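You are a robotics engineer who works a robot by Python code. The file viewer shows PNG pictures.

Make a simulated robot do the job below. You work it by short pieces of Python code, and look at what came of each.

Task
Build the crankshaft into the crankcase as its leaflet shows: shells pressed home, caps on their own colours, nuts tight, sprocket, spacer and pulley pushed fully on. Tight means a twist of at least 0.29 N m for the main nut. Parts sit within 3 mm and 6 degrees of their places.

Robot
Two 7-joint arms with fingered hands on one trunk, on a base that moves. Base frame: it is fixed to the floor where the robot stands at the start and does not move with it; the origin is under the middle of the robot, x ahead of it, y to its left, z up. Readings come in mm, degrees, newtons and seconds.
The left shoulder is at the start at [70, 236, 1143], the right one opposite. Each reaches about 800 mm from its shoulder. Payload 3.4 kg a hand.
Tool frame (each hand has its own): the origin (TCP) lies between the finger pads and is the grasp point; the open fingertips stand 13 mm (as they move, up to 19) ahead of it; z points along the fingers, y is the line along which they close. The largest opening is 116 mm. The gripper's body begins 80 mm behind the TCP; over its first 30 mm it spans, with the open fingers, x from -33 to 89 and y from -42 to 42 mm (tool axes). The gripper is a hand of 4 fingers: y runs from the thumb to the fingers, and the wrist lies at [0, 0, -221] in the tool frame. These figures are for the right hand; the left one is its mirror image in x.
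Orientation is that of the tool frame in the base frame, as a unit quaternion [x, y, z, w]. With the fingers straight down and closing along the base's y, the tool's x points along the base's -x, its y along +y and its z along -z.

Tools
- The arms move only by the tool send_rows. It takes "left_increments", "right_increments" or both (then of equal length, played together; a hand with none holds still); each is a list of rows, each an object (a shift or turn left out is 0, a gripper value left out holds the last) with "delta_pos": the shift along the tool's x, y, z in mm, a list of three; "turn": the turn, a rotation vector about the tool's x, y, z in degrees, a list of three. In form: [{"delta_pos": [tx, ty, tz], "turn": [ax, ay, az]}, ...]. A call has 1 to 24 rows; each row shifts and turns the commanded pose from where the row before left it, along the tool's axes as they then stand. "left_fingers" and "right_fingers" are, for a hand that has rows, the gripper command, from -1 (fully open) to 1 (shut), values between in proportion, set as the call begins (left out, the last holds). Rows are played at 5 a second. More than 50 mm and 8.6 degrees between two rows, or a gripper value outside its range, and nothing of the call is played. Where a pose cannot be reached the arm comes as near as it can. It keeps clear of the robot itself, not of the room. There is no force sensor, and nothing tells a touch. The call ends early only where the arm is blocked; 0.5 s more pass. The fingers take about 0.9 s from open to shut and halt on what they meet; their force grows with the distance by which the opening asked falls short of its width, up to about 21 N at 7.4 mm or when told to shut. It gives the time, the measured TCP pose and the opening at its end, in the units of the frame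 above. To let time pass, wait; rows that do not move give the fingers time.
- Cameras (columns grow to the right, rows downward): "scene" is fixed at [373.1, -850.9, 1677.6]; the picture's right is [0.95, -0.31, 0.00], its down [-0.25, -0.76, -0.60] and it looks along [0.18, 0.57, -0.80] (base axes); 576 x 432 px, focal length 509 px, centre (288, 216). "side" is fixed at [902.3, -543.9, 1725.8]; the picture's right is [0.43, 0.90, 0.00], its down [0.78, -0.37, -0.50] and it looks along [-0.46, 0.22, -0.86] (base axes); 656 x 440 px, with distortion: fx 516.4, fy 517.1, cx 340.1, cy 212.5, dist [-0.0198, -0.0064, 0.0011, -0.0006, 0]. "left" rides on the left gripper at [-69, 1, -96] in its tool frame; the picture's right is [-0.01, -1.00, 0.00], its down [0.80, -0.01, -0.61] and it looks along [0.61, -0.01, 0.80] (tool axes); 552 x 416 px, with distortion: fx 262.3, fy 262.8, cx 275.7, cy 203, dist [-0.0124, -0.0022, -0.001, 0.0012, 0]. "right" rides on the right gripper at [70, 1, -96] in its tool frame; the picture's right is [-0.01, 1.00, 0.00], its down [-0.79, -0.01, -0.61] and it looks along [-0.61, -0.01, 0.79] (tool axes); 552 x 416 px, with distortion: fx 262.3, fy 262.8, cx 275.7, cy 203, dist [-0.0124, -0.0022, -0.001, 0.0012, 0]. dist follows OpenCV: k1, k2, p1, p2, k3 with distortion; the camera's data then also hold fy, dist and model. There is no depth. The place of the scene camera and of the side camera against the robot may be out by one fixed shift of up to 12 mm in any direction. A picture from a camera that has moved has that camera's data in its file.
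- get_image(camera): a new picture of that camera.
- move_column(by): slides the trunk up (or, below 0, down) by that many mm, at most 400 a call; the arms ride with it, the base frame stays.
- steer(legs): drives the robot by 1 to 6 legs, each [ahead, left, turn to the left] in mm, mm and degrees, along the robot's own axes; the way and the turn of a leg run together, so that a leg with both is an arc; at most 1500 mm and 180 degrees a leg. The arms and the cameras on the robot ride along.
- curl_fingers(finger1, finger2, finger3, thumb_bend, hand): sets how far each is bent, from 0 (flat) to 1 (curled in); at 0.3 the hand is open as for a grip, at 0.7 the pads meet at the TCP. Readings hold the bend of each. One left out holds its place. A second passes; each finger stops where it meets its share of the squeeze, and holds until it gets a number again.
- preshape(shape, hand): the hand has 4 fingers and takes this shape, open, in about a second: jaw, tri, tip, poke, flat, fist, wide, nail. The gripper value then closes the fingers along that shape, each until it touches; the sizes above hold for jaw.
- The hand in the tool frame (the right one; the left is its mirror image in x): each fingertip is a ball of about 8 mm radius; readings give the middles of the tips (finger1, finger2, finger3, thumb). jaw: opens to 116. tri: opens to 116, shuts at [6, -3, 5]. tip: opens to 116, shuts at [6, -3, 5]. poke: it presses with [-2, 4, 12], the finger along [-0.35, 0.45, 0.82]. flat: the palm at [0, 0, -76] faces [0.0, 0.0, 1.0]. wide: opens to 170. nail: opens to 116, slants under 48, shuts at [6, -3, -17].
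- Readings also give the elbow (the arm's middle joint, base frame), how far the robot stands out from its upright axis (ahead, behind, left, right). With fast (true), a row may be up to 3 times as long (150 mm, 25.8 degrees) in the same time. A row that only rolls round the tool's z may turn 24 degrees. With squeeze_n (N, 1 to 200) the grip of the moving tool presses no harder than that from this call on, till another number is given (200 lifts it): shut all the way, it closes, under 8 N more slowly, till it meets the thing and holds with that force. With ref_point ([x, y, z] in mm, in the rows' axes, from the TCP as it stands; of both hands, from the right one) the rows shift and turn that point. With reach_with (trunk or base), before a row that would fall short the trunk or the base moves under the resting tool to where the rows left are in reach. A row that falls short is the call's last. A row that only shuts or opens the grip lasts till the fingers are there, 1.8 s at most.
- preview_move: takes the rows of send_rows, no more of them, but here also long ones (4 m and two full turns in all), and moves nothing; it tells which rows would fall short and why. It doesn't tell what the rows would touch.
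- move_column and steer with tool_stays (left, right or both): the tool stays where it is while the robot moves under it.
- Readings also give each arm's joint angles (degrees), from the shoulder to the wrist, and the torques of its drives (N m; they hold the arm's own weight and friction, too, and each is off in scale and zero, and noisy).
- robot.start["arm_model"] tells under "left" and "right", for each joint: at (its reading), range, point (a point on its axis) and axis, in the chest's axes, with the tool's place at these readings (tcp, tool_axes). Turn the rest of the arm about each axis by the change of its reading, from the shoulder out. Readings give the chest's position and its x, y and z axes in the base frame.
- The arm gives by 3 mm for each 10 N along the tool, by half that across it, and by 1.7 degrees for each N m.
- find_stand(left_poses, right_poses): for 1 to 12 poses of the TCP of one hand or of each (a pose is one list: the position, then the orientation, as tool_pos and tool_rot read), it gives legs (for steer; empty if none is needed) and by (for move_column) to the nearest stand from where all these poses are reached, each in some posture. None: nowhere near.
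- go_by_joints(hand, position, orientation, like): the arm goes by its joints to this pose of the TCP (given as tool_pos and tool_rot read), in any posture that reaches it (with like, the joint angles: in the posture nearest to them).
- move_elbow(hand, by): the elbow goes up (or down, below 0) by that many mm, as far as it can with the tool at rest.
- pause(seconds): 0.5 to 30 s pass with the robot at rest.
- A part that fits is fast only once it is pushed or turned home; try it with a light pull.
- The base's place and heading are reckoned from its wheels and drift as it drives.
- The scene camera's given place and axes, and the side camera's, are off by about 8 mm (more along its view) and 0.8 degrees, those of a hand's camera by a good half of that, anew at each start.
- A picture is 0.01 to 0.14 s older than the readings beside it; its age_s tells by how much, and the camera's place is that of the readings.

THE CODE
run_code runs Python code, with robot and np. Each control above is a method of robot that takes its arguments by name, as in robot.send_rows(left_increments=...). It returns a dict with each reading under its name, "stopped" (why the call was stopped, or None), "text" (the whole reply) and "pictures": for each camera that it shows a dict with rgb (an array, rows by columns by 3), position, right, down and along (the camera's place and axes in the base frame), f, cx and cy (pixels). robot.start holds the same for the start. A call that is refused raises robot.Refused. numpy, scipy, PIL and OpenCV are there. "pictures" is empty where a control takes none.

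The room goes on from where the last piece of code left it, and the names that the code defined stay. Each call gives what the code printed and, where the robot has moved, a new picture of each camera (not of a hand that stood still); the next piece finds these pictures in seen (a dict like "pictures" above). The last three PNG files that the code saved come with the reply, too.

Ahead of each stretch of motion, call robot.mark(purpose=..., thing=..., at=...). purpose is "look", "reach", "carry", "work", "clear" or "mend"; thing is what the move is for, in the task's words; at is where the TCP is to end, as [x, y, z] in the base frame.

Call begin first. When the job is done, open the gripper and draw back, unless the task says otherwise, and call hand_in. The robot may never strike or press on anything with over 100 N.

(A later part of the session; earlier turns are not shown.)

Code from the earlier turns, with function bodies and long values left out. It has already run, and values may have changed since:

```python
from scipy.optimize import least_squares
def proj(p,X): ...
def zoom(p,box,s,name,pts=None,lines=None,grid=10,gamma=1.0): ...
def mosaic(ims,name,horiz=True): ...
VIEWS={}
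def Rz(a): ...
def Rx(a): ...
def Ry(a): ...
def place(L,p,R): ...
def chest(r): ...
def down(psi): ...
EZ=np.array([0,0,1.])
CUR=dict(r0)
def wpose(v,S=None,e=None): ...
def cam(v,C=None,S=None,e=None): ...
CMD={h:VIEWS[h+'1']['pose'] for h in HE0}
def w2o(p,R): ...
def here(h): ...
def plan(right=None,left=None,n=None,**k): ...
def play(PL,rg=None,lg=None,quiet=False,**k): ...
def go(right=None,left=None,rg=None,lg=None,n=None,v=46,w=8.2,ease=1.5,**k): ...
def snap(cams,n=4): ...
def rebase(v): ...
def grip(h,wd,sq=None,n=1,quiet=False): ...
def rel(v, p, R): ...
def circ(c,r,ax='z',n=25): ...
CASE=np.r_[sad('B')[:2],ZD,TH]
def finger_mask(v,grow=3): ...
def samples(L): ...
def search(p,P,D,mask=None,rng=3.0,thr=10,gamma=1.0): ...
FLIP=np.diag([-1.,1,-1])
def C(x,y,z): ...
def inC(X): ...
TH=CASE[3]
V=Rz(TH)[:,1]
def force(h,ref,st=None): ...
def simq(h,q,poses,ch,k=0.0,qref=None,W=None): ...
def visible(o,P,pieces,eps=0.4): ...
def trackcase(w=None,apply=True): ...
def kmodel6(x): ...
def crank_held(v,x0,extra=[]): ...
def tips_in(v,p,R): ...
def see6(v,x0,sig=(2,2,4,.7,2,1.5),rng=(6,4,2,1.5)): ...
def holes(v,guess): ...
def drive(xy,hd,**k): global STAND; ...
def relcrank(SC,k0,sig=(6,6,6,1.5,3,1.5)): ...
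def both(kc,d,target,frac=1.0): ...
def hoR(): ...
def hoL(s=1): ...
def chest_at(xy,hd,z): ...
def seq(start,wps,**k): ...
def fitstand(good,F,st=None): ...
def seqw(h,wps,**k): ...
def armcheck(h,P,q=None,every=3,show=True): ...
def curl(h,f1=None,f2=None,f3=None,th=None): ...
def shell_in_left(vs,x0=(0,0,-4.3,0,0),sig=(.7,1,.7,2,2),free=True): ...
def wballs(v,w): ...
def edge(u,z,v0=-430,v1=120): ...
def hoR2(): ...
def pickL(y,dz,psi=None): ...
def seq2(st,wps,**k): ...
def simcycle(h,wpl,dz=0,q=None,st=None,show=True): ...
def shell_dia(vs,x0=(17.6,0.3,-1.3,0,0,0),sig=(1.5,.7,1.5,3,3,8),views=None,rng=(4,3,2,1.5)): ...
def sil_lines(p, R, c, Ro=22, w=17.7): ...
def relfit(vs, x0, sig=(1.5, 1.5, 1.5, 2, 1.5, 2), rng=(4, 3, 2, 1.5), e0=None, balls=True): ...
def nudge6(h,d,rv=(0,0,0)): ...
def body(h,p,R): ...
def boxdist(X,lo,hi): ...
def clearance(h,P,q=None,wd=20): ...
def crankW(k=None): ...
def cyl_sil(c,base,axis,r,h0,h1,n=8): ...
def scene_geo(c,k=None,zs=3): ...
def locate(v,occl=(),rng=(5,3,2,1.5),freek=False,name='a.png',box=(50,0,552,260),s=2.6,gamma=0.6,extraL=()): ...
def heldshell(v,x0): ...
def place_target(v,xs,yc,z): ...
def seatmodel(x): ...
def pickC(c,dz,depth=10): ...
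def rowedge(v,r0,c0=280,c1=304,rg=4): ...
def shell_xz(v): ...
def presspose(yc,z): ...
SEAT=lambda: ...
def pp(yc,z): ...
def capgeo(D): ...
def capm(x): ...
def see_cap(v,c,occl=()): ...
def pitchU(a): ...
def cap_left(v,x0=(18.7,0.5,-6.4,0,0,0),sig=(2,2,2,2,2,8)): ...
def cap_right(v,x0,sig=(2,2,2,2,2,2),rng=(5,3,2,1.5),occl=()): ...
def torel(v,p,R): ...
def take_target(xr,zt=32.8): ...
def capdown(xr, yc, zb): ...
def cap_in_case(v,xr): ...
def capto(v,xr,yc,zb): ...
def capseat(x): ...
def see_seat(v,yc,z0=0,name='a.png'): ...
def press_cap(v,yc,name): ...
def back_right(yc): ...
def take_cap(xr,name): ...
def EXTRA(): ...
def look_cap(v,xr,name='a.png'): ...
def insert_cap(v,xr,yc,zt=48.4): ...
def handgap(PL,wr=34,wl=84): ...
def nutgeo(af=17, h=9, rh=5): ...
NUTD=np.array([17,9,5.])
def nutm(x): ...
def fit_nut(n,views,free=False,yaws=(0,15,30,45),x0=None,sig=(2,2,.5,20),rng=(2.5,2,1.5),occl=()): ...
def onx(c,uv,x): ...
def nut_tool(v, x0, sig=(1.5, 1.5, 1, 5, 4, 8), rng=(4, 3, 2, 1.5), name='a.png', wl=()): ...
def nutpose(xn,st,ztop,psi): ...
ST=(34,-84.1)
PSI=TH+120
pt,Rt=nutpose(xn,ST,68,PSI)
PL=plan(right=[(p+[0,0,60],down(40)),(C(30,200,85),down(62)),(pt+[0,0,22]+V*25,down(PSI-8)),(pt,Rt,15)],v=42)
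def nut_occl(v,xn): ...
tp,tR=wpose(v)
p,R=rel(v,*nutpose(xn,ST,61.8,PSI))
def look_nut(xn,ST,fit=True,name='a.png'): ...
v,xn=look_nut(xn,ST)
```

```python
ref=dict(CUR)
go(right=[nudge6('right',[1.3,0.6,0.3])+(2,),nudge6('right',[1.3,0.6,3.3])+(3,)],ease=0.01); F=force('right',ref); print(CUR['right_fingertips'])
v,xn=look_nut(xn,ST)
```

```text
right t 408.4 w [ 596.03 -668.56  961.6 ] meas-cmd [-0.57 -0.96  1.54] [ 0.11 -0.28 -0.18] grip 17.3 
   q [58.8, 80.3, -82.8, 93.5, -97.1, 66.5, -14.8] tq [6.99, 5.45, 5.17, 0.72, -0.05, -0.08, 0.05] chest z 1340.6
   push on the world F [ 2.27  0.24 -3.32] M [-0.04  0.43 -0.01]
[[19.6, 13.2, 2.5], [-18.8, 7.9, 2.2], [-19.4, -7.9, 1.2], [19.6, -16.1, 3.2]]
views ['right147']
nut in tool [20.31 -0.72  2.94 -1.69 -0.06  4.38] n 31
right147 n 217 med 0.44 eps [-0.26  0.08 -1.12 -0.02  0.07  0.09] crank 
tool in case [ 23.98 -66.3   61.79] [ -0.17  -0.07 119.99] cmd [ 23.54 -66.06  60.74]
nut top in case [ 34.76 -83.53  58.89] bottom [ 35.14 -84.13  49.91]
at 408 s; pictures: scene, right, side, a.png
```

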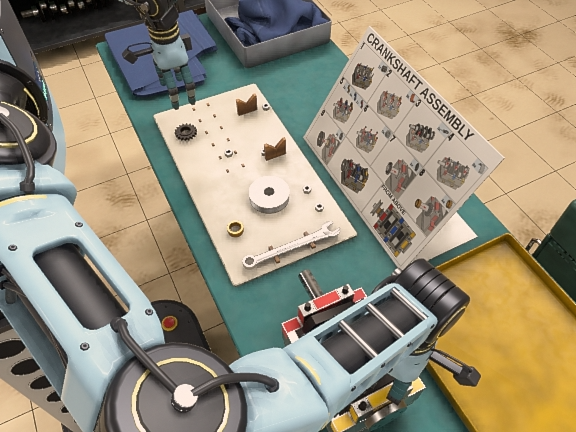

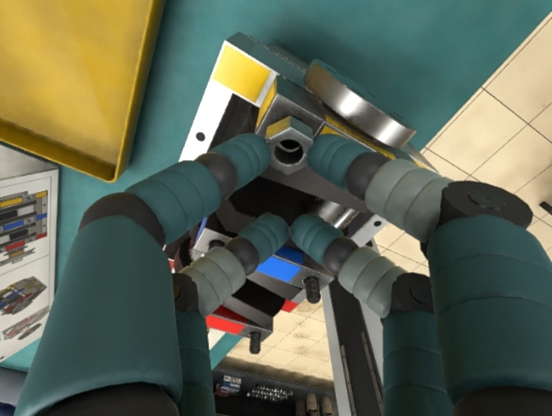

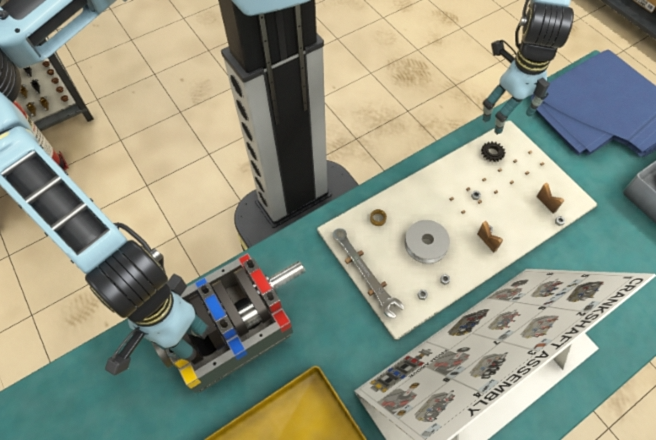

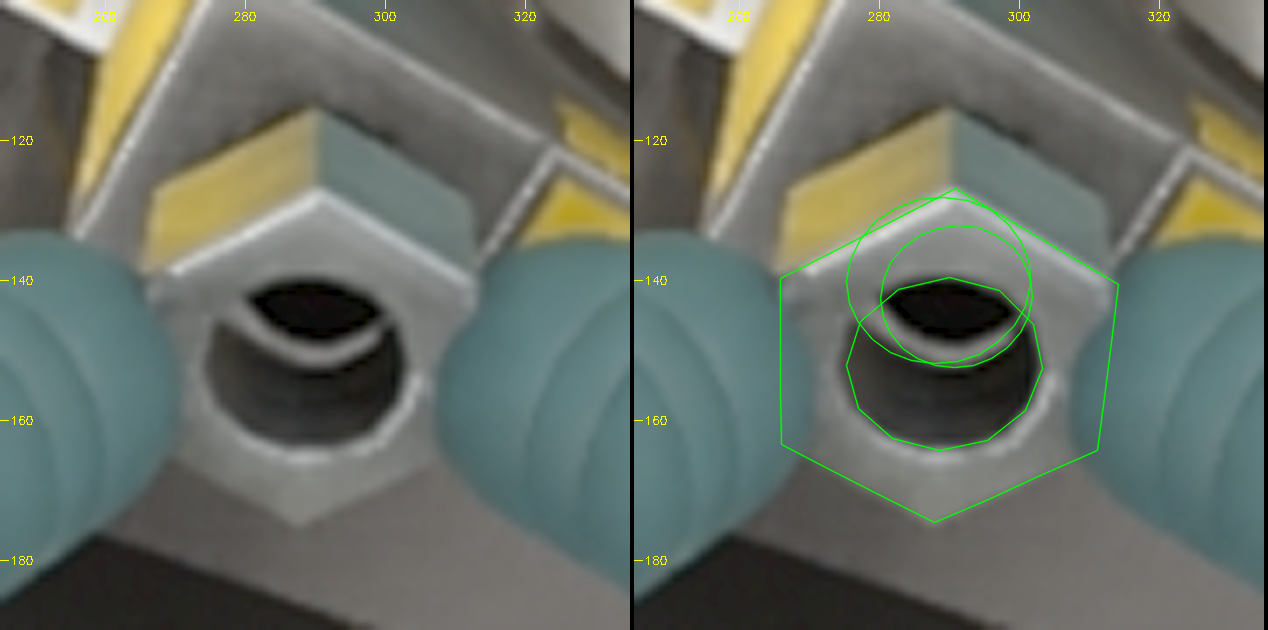

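```python
go(right=[nudge6('right',[0,0.2,4.0])+(2,)],ease=0.01); F=force('right',ref); print(CUR['right_fingertips'])
v=snap(['right'])[0]; xn=nut_tool(v,xn,sig=(1,1,2,5,2,3),name=None)
v,xn=look_nut(xn,ST,fit=False)
```

```text
right t 409.3 w [ 597.83 -668.09  957.3 ] meas-cmd [ 1.39 -0.33  1.24] [ 0.11 -0.28 -0.28] grip 17.3 
   q [58.5, 79.9, -82.9, 92.8, -97.1, 66.1, -15.0] tq [7.59, 4.89, 5.68, 0.57, 0.05, -0.34, -0.04] chest z 1340.5
   push on the world F [ 5.03  0.03 -3.65] M [0.24 0.85 0.08]
[[19.3, 14.6, 3.8], [-18.8, 7.9, 2.2], [-19.4, -7.9, 1.2], [18.8, -15.2, 3.7]]
views ['right148']
nut in tool [20.71 -0.49  2.21 -1.82  0.11  2.26] n 32
views ['right149']
right149 n 198 med 0.39 eps [-0.58 -1.   -0.36  0.02  0.02 -0.12] crank 
tool in case [ 24.5  -67.35  57.16] [ -0.14  -0.14 119.65] cmd [ 23.35 -66.16  56.74]
nut top in case [ 35.18 -85.11  54.98] bottom [ 35.36 -85.42  45.98]
at 411 s; pictures: scene, right, side, a.png
```

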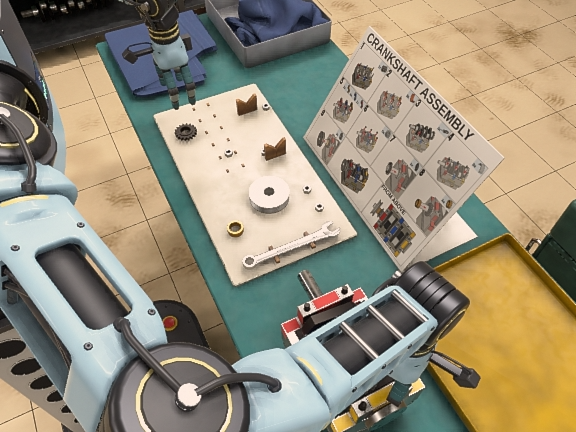

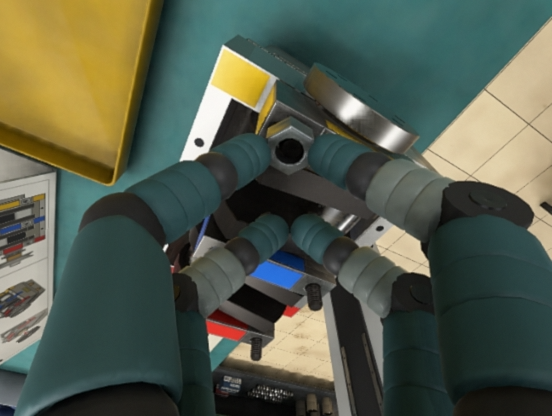

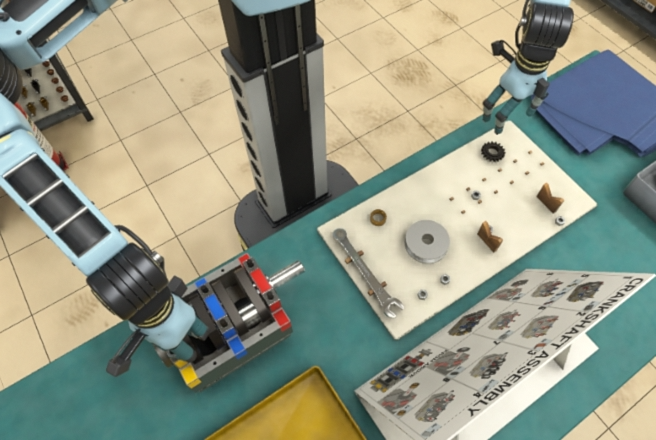

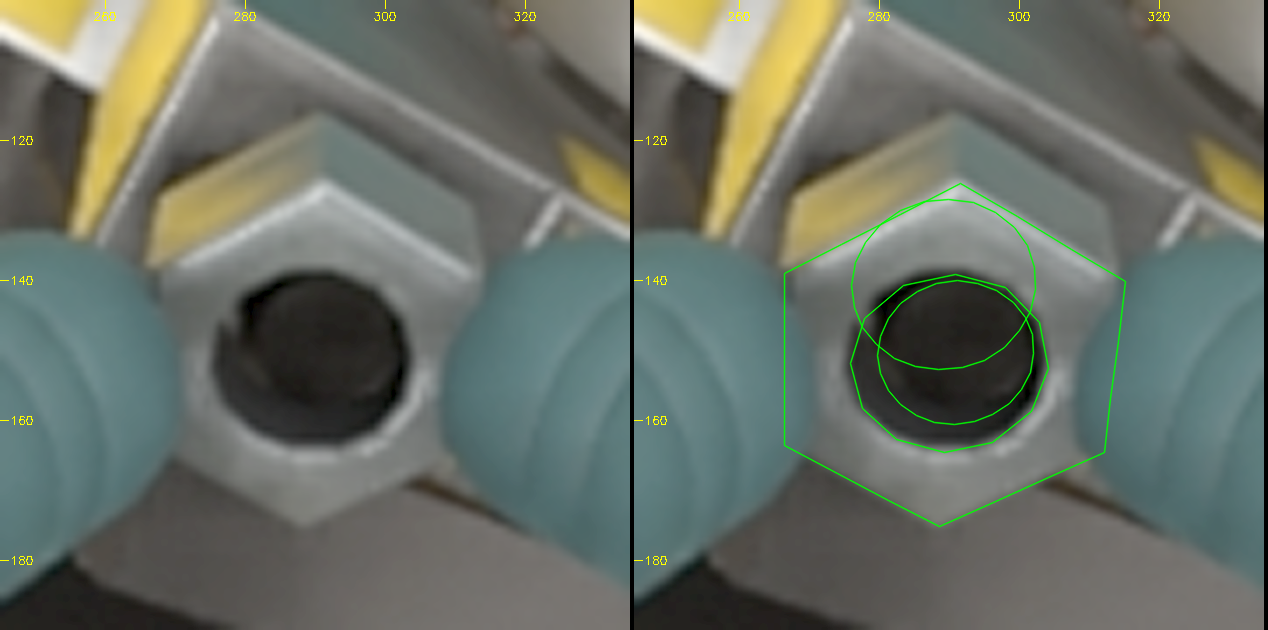

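```python
go(right=[nudge6('right',[-0.3,0.2,4.5])+(2,)],ease=0.01); F=force('right',ref); print(CUR['right_fingertips'])
xn=np.array([20.1,-0.4,3.5,-1.7,0,2]); v,xn=look_nut(xn,ST)
```

```text
right t 414.8 w [ 596.62 -668.97  952.3 ] meas-cmd [ 0.55 -1.34  0.74] [ 0.11 -0.28 -0.28] grip 17.4 
   q [58.0, 79.6, -83.1, 92.6, -97.3, 65.4, -14.9] tq [6.83, 5.49, 4.83, 1.11, 0.09, -0.17, 0.02] chest z 1340.6
   push on the world F [ 0.32  0.6  -3.57] M [ 0.07 -0.02  0.02]
[[19.3, 14.6, 3.8], [-18.8, 7.9, 2.2], [-19.4, -7.9, 1.2], [18.8, -15.2, 3.7]]
views ['right150']
nut in tool [20.21 -0.1   2.96 -0.52 -1.57  1.09] n 31
right150 n 201 med 0.41 eps [ 0.14 -0.29 -1.    0.03  0.04 -0.61] crank 
tool in case [ 24.24 -67.27  53.29] [ -0.21  -0.17 119.18] cmd [ 23.02 -66.    52.24]
nut top in case [ 34.2  -84.86  50.36] bottom [ 34.53 -84.88  41.37]
at 415 s; pictures: scene, right, side, a.png
```

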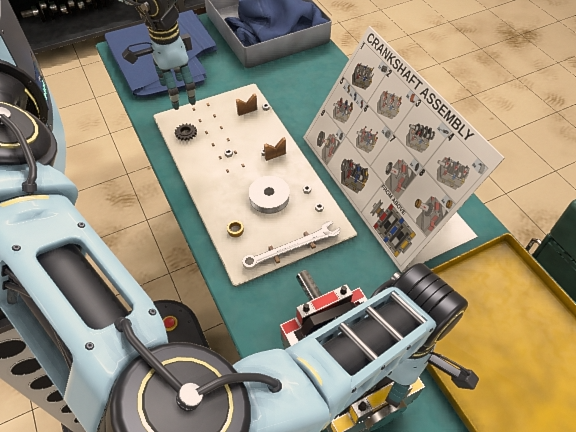

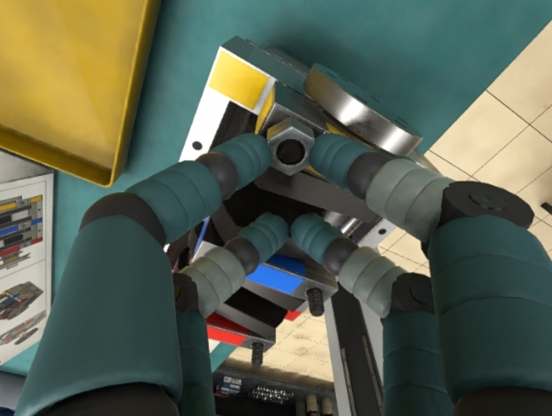

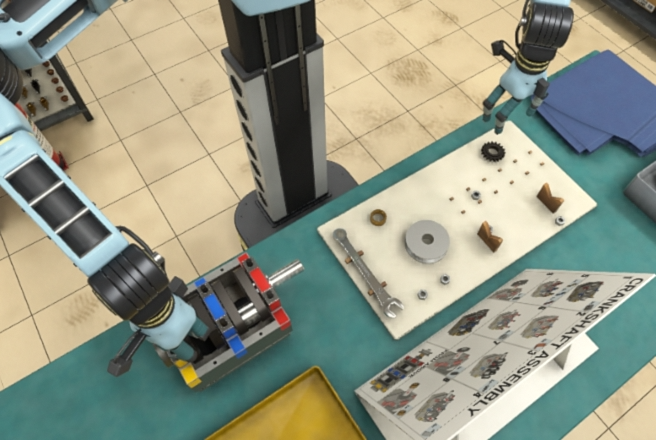

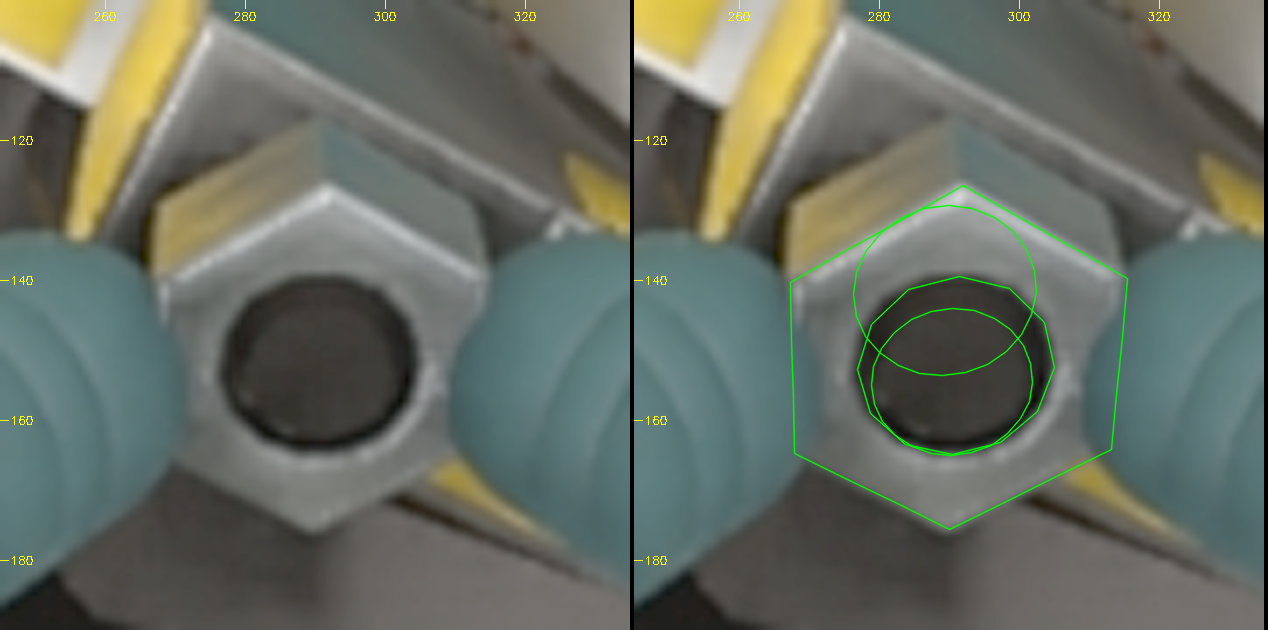

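```python
vs=snap(['side','scene','right'])
print(vs)
from PIL import Image
Image.fromarray(VIEWS[vs[0]]['pic']['rgb'].astype(np.uint8)).resize((1312,880),Image.LANCZOS).save('a.png')
Image.fromarray(VIEWS[vs[1]]['pic']['rgb'].astype(np.uint8)).resize((1152,864),Image.LANCZOS).save('b.png')
Image.fromarray(VIEWS[vs[2]]['pic']['rgb'].astype(np.uint8)).resize((1104,832),Image.LANCZOS).save('c.png')
trackcase(vs[0],apply=False); print(CASE)
```

```text
views ['side151', 'scene151', 'right151']
['side151', 'scene151', 'right151']
case moved [-1.16  0.85  0.    0.82]
[ 564.58 -605.23  899.32    7.57]
at 415 s; pictures: a.png, b.png, c.png
```

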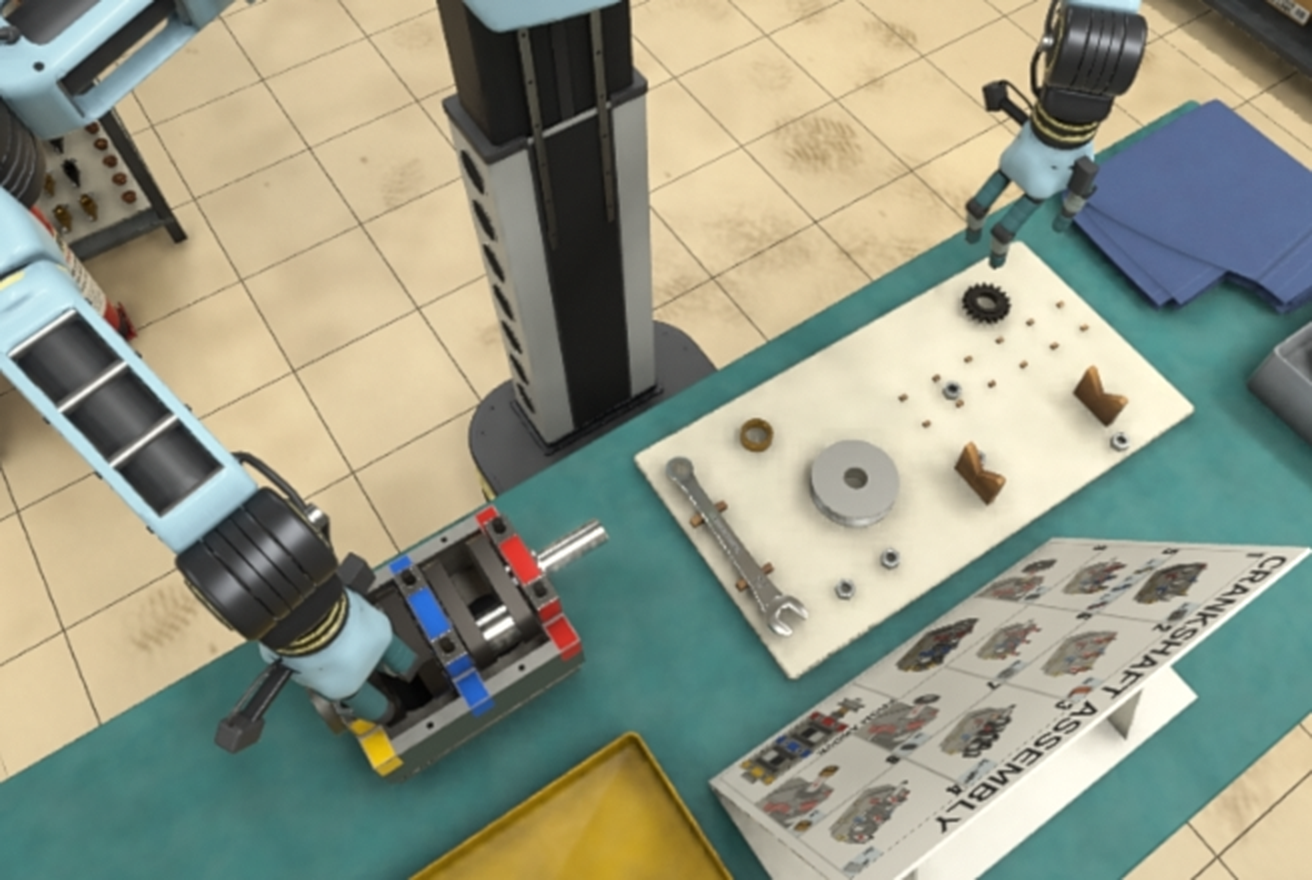

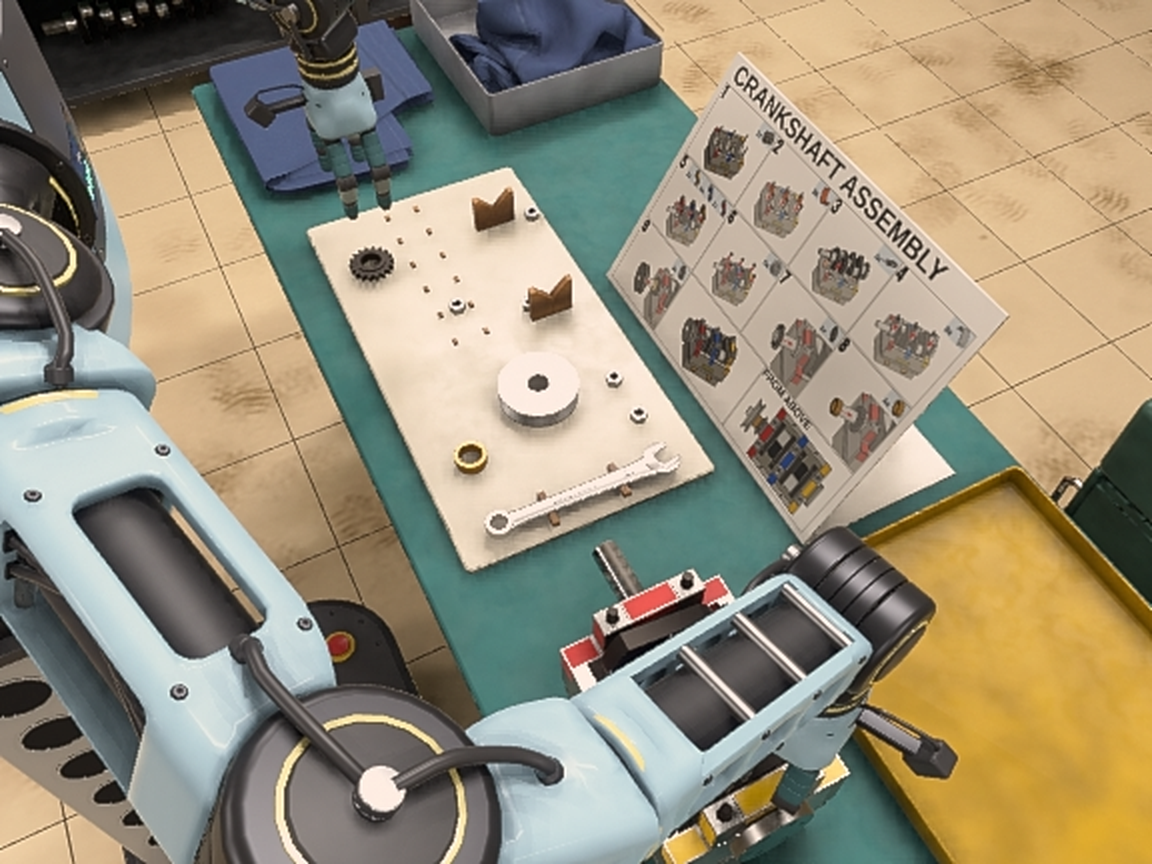

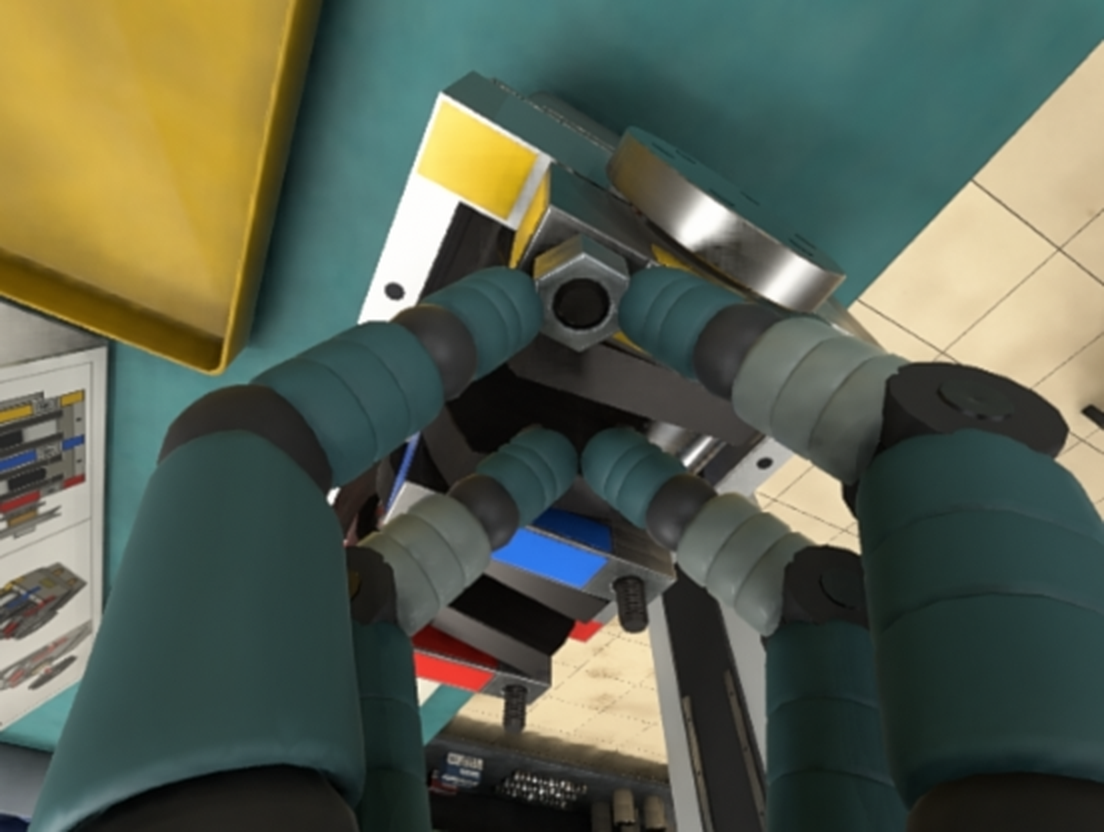

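```python
trackcase('side151')
v,xn2=look_nut(xn,ST,name='a.png')
print(inC(here('right')[0]+here('right')[1]@xn2[:3]), CUR['right_fingertips'], CUR['right_bend'])
print([k for k in VIEWS if k.startswith('left') or k.startswith('right')][:30])
```

```text
case moved [-1.16  0.85  0.    0.82]
views ['right152']
nut in tool [20.37 -0.11  2.55 -0.53 -1.94  1.07] n 31
right152 n 201 med 0.44 eps [-0.15  1.01 -1.02  0.04  0.01  0.1 ] crank 
tool in case [ 24.2  -67.29  53.27] [ -0.24  -0.2  119.07] cmd [ 23.1  -67.34  52.24]
nut top in case [ 34.21 -85.04  50.77] bottom [ 34.6  -85.04  41.78]
[ 33.13 -85.07  49.68] [[19.3, 14.6, 3.8], [-18.8, 7.9, 2.2], [-19.4, -7.9, 1.2], [18.8, -15.2, 3.7]] [0.66, 0.71, 0.71, 0.64]
['left0', 'right0', 'right1', 'left1', 'right2', 'left2', 'right3', 'right5', 'right6', 'right7', 'right8', 'right9', 'right10', 'right11', 'right12', 'right13', 'right14', 'right15', 'right16', 'right17', 'right18', 'right19', 'right20', 'right21', 'right22', 'right23', 'right24', 'right25', 'right26', 'right27']
at 415 s; pictures: a.png
```

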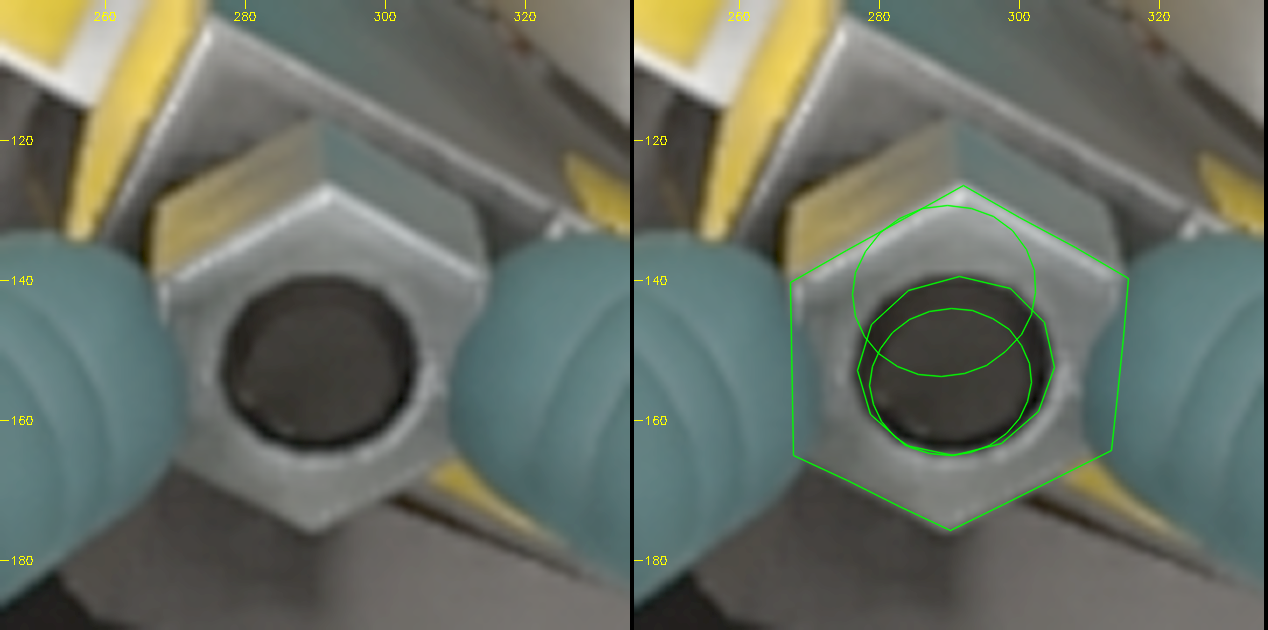

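```python
def turnP(h,ang_,dz,piv,step=8.2,ease=1.5,shift=(0,0,0)):
    # clockwise (seen from above) about the upright line through the tool point piv
    p,R=here(h); c=p+R@np.array(piv,float); L=abs(ang_)/step; e=min(ease,L); N=int(np.ceil(L+e-1e-6)); out=[]
    for i in range(N):
        s=np.clip((i+1)/N*(L+e)-np.linspace(0,e,15),0,L).mean()/L
        Q=Rz(-ang_*s); out.append(w2o(c+Q@(p-c)+EZ*dz*s+np.array(shift,float)*s,Q@R))
    return out
xn=np.array([20.2,-0.1,2.9,0,0,0.])
robot.mark(purpose='work',thing='main nut on the yellow cap',at=[float(x) for x in CMD['right'][0]])
ref=dict(CUR)
P=turnP('right',120,-1.5,(20.2,0,0),shift=0.6*V)
play({'right':P}); force('right',ref)
print(CUR['right_fingertips'])
v,xn2=look_nut(xn,ST,name='a.png')
trackcase(apply=False)
```

```text
right t 418.8 w [ 627.98 -680.17  950.3 ] meas-cmd [-0.37  0.19  0.24] [-0.14  0.01  0.16] grip 17.5 
   q [60.0, 73.8, -82.7, 82.0, -95.4, 67.4, 99.2] tq [7.41, 5.87, 4.57, 0.6, -0.03, 0.08, 0.02] chest z 1339.9
   push on the world F [ 1.16 -1.13  0.3 ] M [ 0.05  0.45 -0.  ]
[[19.3, 14.6, 3.8], [-18.8, 7.9, 2.2], [-19.4, -7.9, 1.2], [18.1, -15.9, 3.5]]
views ['right153']
nut in tool [20.09 -0.63  2.76  5.52 -0.52  1.24] n 29
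right153 n 142 med 0.54 eps [ 0.34  0.38 -0.3  -0.1  -0.11 -0.11] crank 
tool in case [ 54.06 -84.15  51.28] [-0.1  -0.11 -0.72] cmd [ 53.15 -84.65  50.74]
nut top in case [ 33.97 -84.54  48.48] bottom [ 33.79 -84.63  39.48]
views ['side154']
case moved [-0.05  0.36 -0.    0.01]
at 419 s; pictures: scene, right, side, a.png
```

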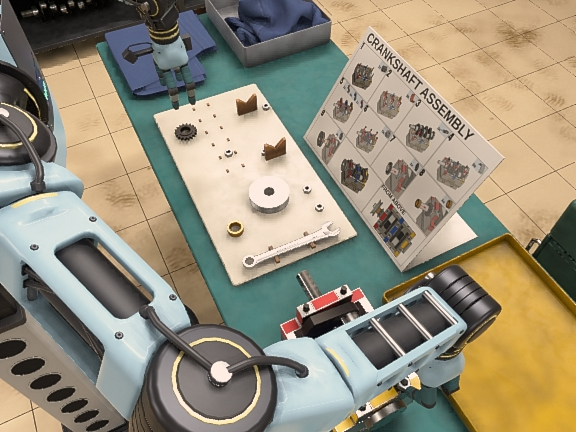

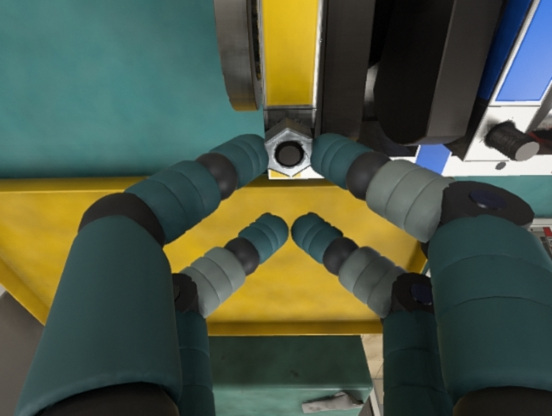

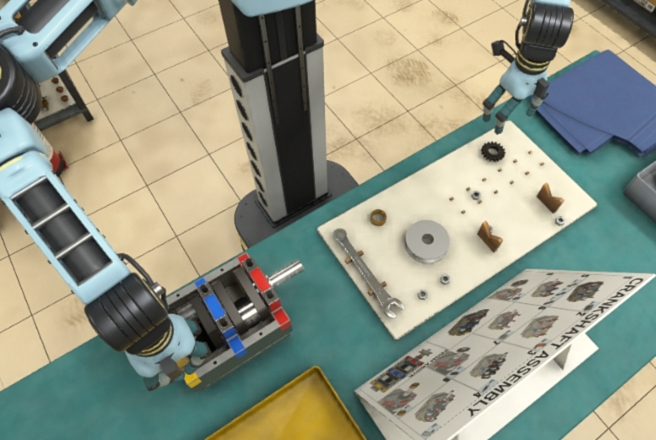

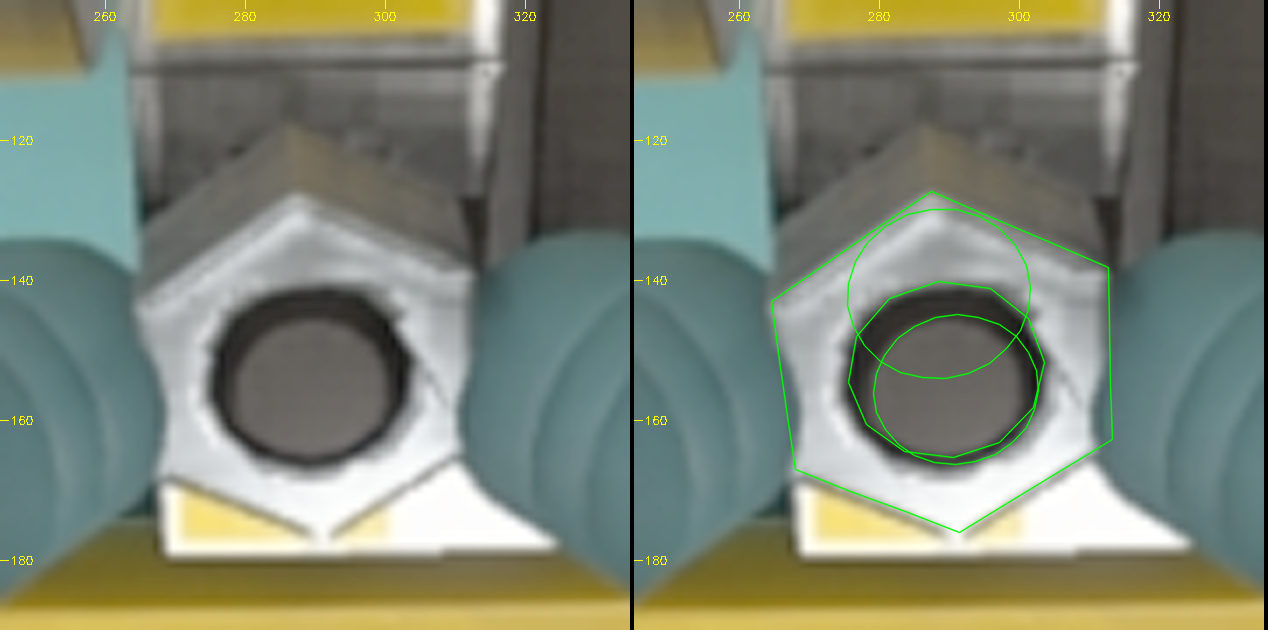

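```python
grip('right',30,sq=5,n=3)
v=snap(['right'])[0]
c=cam(v); c0=cam('right153')
mosaic([zoom(c0,(245,100,335,190),7,None,gamma=.6,grid=10),zoom(c,(245,100,335,190),7,None,gamma=.6,grid=10)],'a.png')
```

```text
right t 420.4 w [ 628.95 -682.48  949.9 ] meas-cmd [ 0.63 -2.11 -0.16] [-0.13 -0.1   0.05] grip 29.4 
   q [59.9, 73.8, -82.8, 81.9, -95.4, 67.2, 99.2] tq [8.37, 5.18, 5.33, 0.69, 0.12, 0.07, 0.01] chest z 1339.9
   tips [[19.3, 22.5, 4.8], [-19.1, 23.4, 4.2], [-19.8, -23.4, 4.9], [18.0, -23.5, 6.5]]
views ['right155']
at 420 s; pictures: scene, right, side, a.png
```

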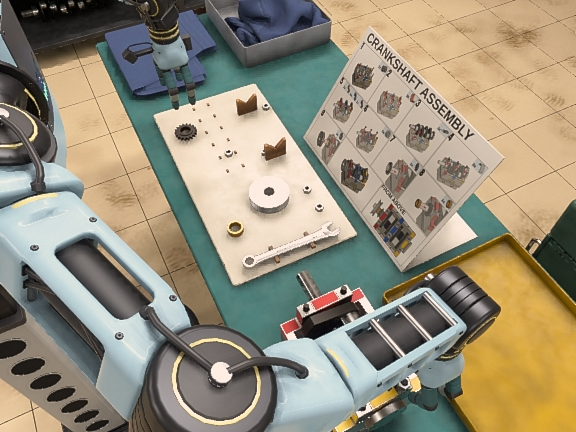

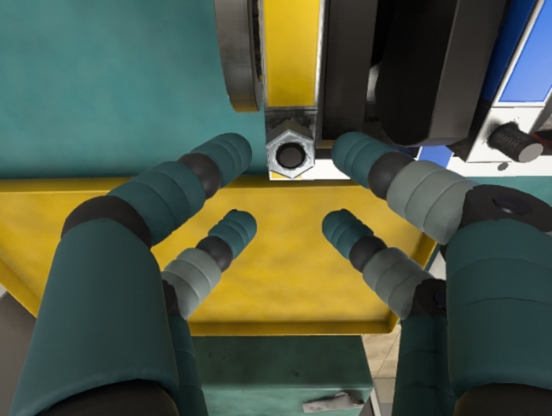

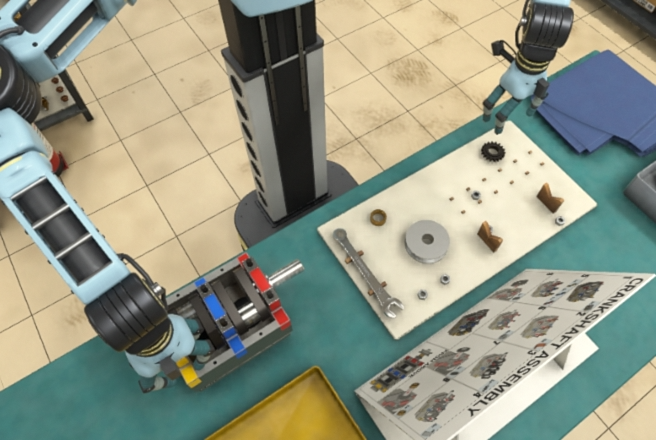

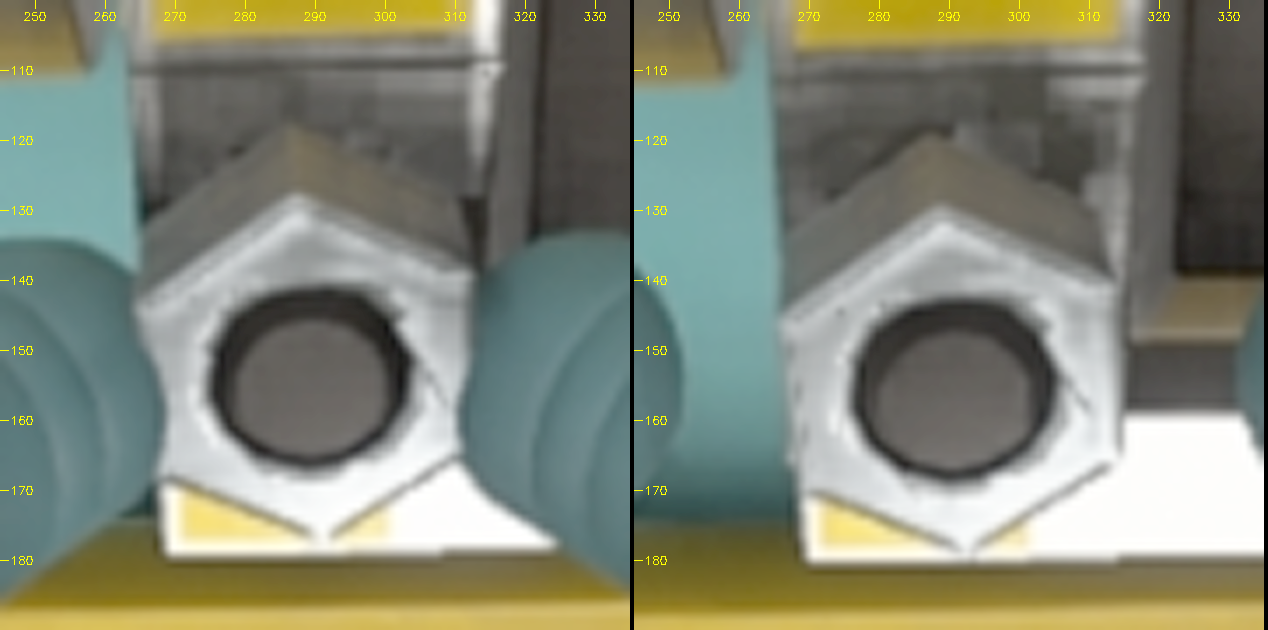

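```python
ONST={}   # stud -> (top z, corner yaw in case)
def nut_on(v,ST,z0,yaw0=None,name='a.png',loc=True,sz=1.0):
    def m(x,st=ST):
        L0,P0=nutgeo(17,9.3,5.1); pc=C(st[0]+x[0],st[1]+x[1],x[2]); R=Rz(TH+x[3])
        L=place([l for k,l in enumerate(L0) if k==18 or k%3!=2],pc,R); return L+[circ([0,0,0],4.0,n=17)+C(st[0]+x[0],st[1]+x[1],50.6)],place(P0,pc,R)
    if loc:
        oc=m([0,0,z0,yaw0 or 0])[1]+sum([m([0,0,*ONST[s]],s)[1] for s in ONST if s!=tuple(ST)],[])
        locate(v,oc,name=None)
    c=cam(v); best=None
    for a in ([yaw0] if yaw0 is not None else [0,10,20,30,40,50]):
        x0=np.array([0,0,z0,a],float); x=x0.copy(); sig=np.array([.6,.6,sz,10])
        for rg in (3,2,1.5,1.2):
            L,PC=m(x); P,D=samples(L); stud=[np.r_[circ([0,0,0],4.4,n=12)+C(ST[0]+x[0],ST[1]+x[1],50.0),circ([0,0,0],4.4,n=12)+C(ST[0]+x[0],ST[1]+x[1],x[2])]] if x[2]<49.5 else []
            vi=np.where(visible(c['position'],P,PC+stud,eps=0.15))[0]; i,u,n=search(c,P[vi],D[vi],finger_mask(v,1),rg,8,0.8); i=vi[i]
            def res(z):
                r=((proj(c,samples(m(z)[0])[0][i])-u)*n).sum(1)/0.5; return np.r_[np.sign(r)*np.sqrt(np.log1p(r**2)),(z-x0)/sig]
            x=least_squares(res,x,x_scale=sig).x
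        sc=np.exp(-res(x)[:-4]**2).sum()
        if best is None or sc>best[0]: best=(sc,x)
    x=best[1]; tp,tR=wpose(v); pc=C(ST[0]+x[0],ST[1]+x[1],x[2]); ty=np.degrees(np.arctan2(-tR[1,0],-tR[0,0]))-TH
    print('nut on stud: off %.2f %.2f top %.2f yaw %.1f (score %.0f); in tool'%(x[0],x[1],x[2],x[3]%60,best[0]),tR.T@(pc-tp),'turn in the tool %.1f'%((x[3]-ty+30)%60-30))
    ONST[tuple(ST)]=(x[2],x[3]%60)
    if name:
        u0=proj(c,pc[None])[0]; box=(u0[0]-45,u0[1]-50,u0[0]+45,u0[1]+40); L,PC=m(x); P,D=samples(L); seg=np.concatenate([np.stack([l[:-1],l[1:]],1) for l in L]); vi=visible(c['position'],P,PC,eps=0.15)
        mosaic([zoom(c,box,7,None,gamma=.6,grid=20),zoom(c,box,7,None,gamma=.6,grid=20,lines=[proj(c,l) for l in seg[vi]])],name)
    return x,tR.T@(pc-tp)
nut_on('right152',ST,50.4,0,name='a.png'); nut_on('right153',ST,49.5,5,name=None); nut_on('right155',ST,49.5,5,name='b.png')
```

```text
right152 n 210 med 0.44 eps [-0.11  1.01 -1.06  0.05  0.04  0.11] crank 
tool in case [ 24.25 -67.29  53.22] [ -0.2   -0.18 119.08] cmd [ 23.1  -67.34  52.24]
nut on stud: off -0.16 0.06 top 48.92 yaw 59.8 (score 17); in tool [19.29 -0.23  4.34] turn in the tool 0.7
right153 n 142 med 0.53 eps [ 0.34  0.39 -0.34 -0.1  -0.11 -0.12] crank 
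tool in case [ 54.06 -84.14  51.24] [-0.09 -0.12 -0.73] cmd [ 53.15 -84.65  50.74]
nut on stud: off 0.03 -0.48 top 48.26 yaw 5.2 (score 27); in tool [20.03 -0.69  2.94] turn in the tool 6.0
right155 n 139 med 0.55 eps [ 0.41  1.75 -0.48 -0.14 -0.13 -0.02] crank 
tool in case [ 53.85 -84.58  50.28] [-0.09 -0.25 -0.73] cmd [ 53.15 -84.65  50.74]
nut on stud: off 0.02 -0.47 top 48.33 yaw 6.0 (score 31); in tool [19.84 -0.24  1.87] turn in the tool 6.8
at 420 s; pictures: a.png, b.png
```

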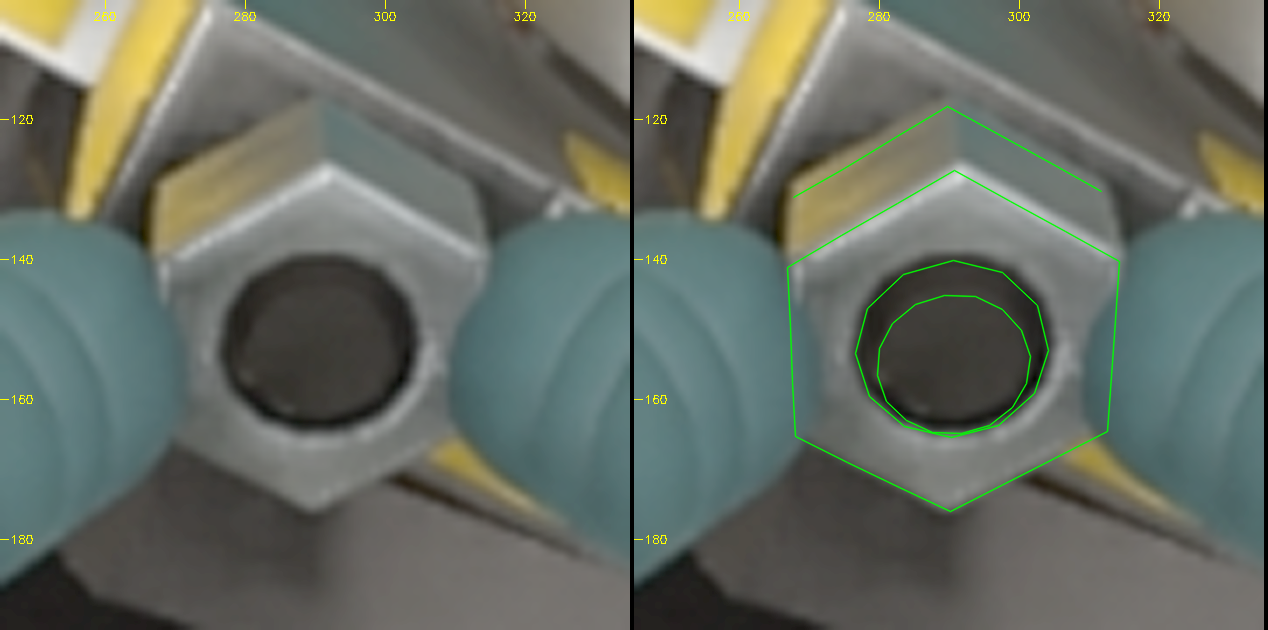

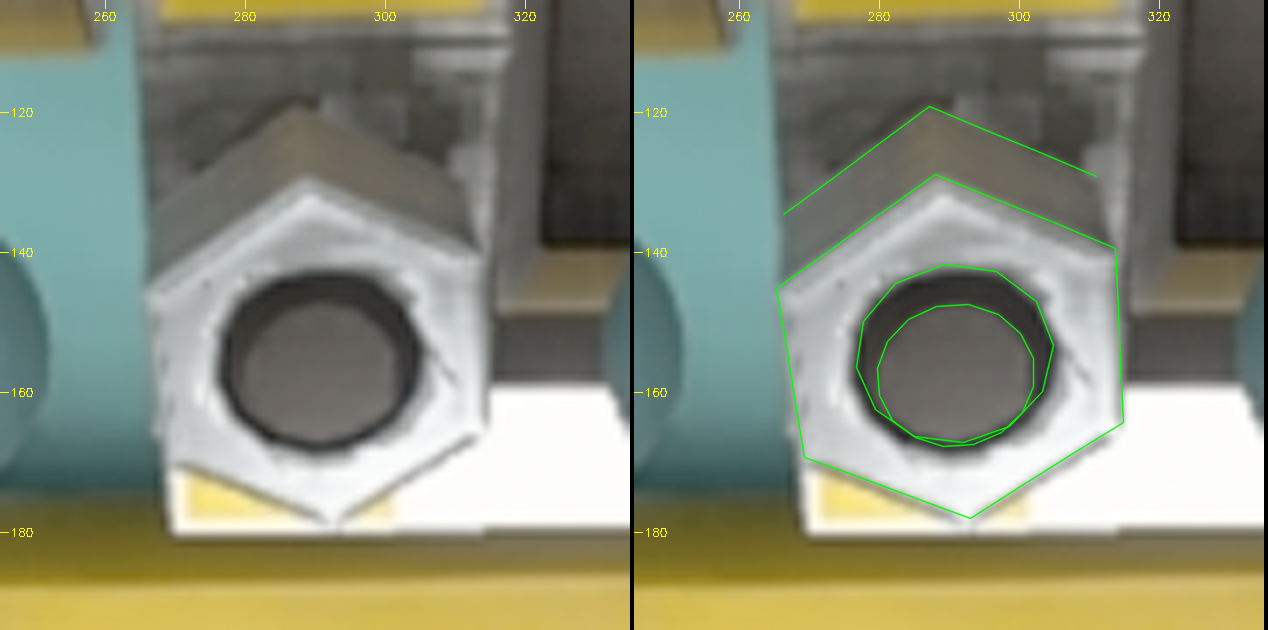

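```python
PIV=np.array([19.6,0,0.])
def tyaw(R): return np.degrees(np.arctan2(-R[1,0],-R[0,0]))
def orbit(h,a0,a1,c0,c1,step,ease=1.5,hump=0):
    # yaw (world, degrees) from a0 to a1 while the pinch point goes from c0 to c1
    L=max(abs(a1-a0)/step,1); e=min(ease,L); N=int(np.ceil(L+e-1e-6)); out=[]; piv=PIV*(1 if h=='right' else -1)
    for i in range(N):
        s=np.clip((i+1)/N*(L+e)-np.linspace(0,e,15),0,L).mean()/L; R=down(a0+(a1-a0)*s)
        out.append(w2o(c0+(c1-c0)*s+EZ*hump*min(1,4*s,4*(1-s))-R@piv,R))
    return out
def pinchpt(h): p,R=here(h); return p+R@(PIV*(1 if h=='right' else -1))
c0=pinchpt('right'); print(inC(c0)); YAW=TH+((tyaw(here('right')[1])-TH+180)%360-180); print(YAW-TH)
c1=C(ST[0]-0.3,ST[1]-0.6,51.3)
P=orbit('right',YAW,TH+246,c0,c1,24,hump=2.5)
Q=simq('right',CUR['right_joint angles'],P,chest(CUR)); print(len(P),Q[-1])
P2=orbit('right',TH+246,TH-54,c1,c1-0.5*EZ,17); Q2=simq('right',Q[-1],P2,chest(CUR)); print(len(P2),Q2[-1])
robot.mark(purpose='work',thing='main nut on the yellow cap',at=[float(x) for x in P[-1][0]])
play({'right':P},fast=True); YAW=TH+246
v=snap(['right'])[0]; nut_on(v,ST,48.3,6)
```

```text
[ 33.56 -84.38  50.73]
-0.7934259157477186
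12 [  60.62   78.88  -85.98   85.    -93.58   64.8  -149.41]
20 [ 58.97  74.87 -82.21  80.31 -94.24  66.78 149.63]
right t 423.5 w [ 603.48 -703.86  950.1 ] meas-cmd [-0.34 -1.73 -0.52] [-0.03  0.41  0.34] grip 29.3 
   q [56.5, 79.1, -81.3, 85.2, -94.3, 65.5, -149.9] tq [8.14, 6.97, 5.64, 0.65, 0.0, 0.07, 0.0] chest z 1341.7
views ['right156']
right156 n 137 med 0.42 eps [ 1.71  0.48 -0.86 -0.03  0.03  0.11] crank 
tool in case [  26.   -103.32   50.71] [  -0.38    0.26 -113.55] cmd [  25.73 -102.61   51.3 ]
nut on stud: off 0.22 -0.91 top 48.73 yaw 5.6 (score 31); in tool [20.07  0.22  1.94] turn in the tool -0.9
at 423 s; pictures: scene, right, side, a.png
```

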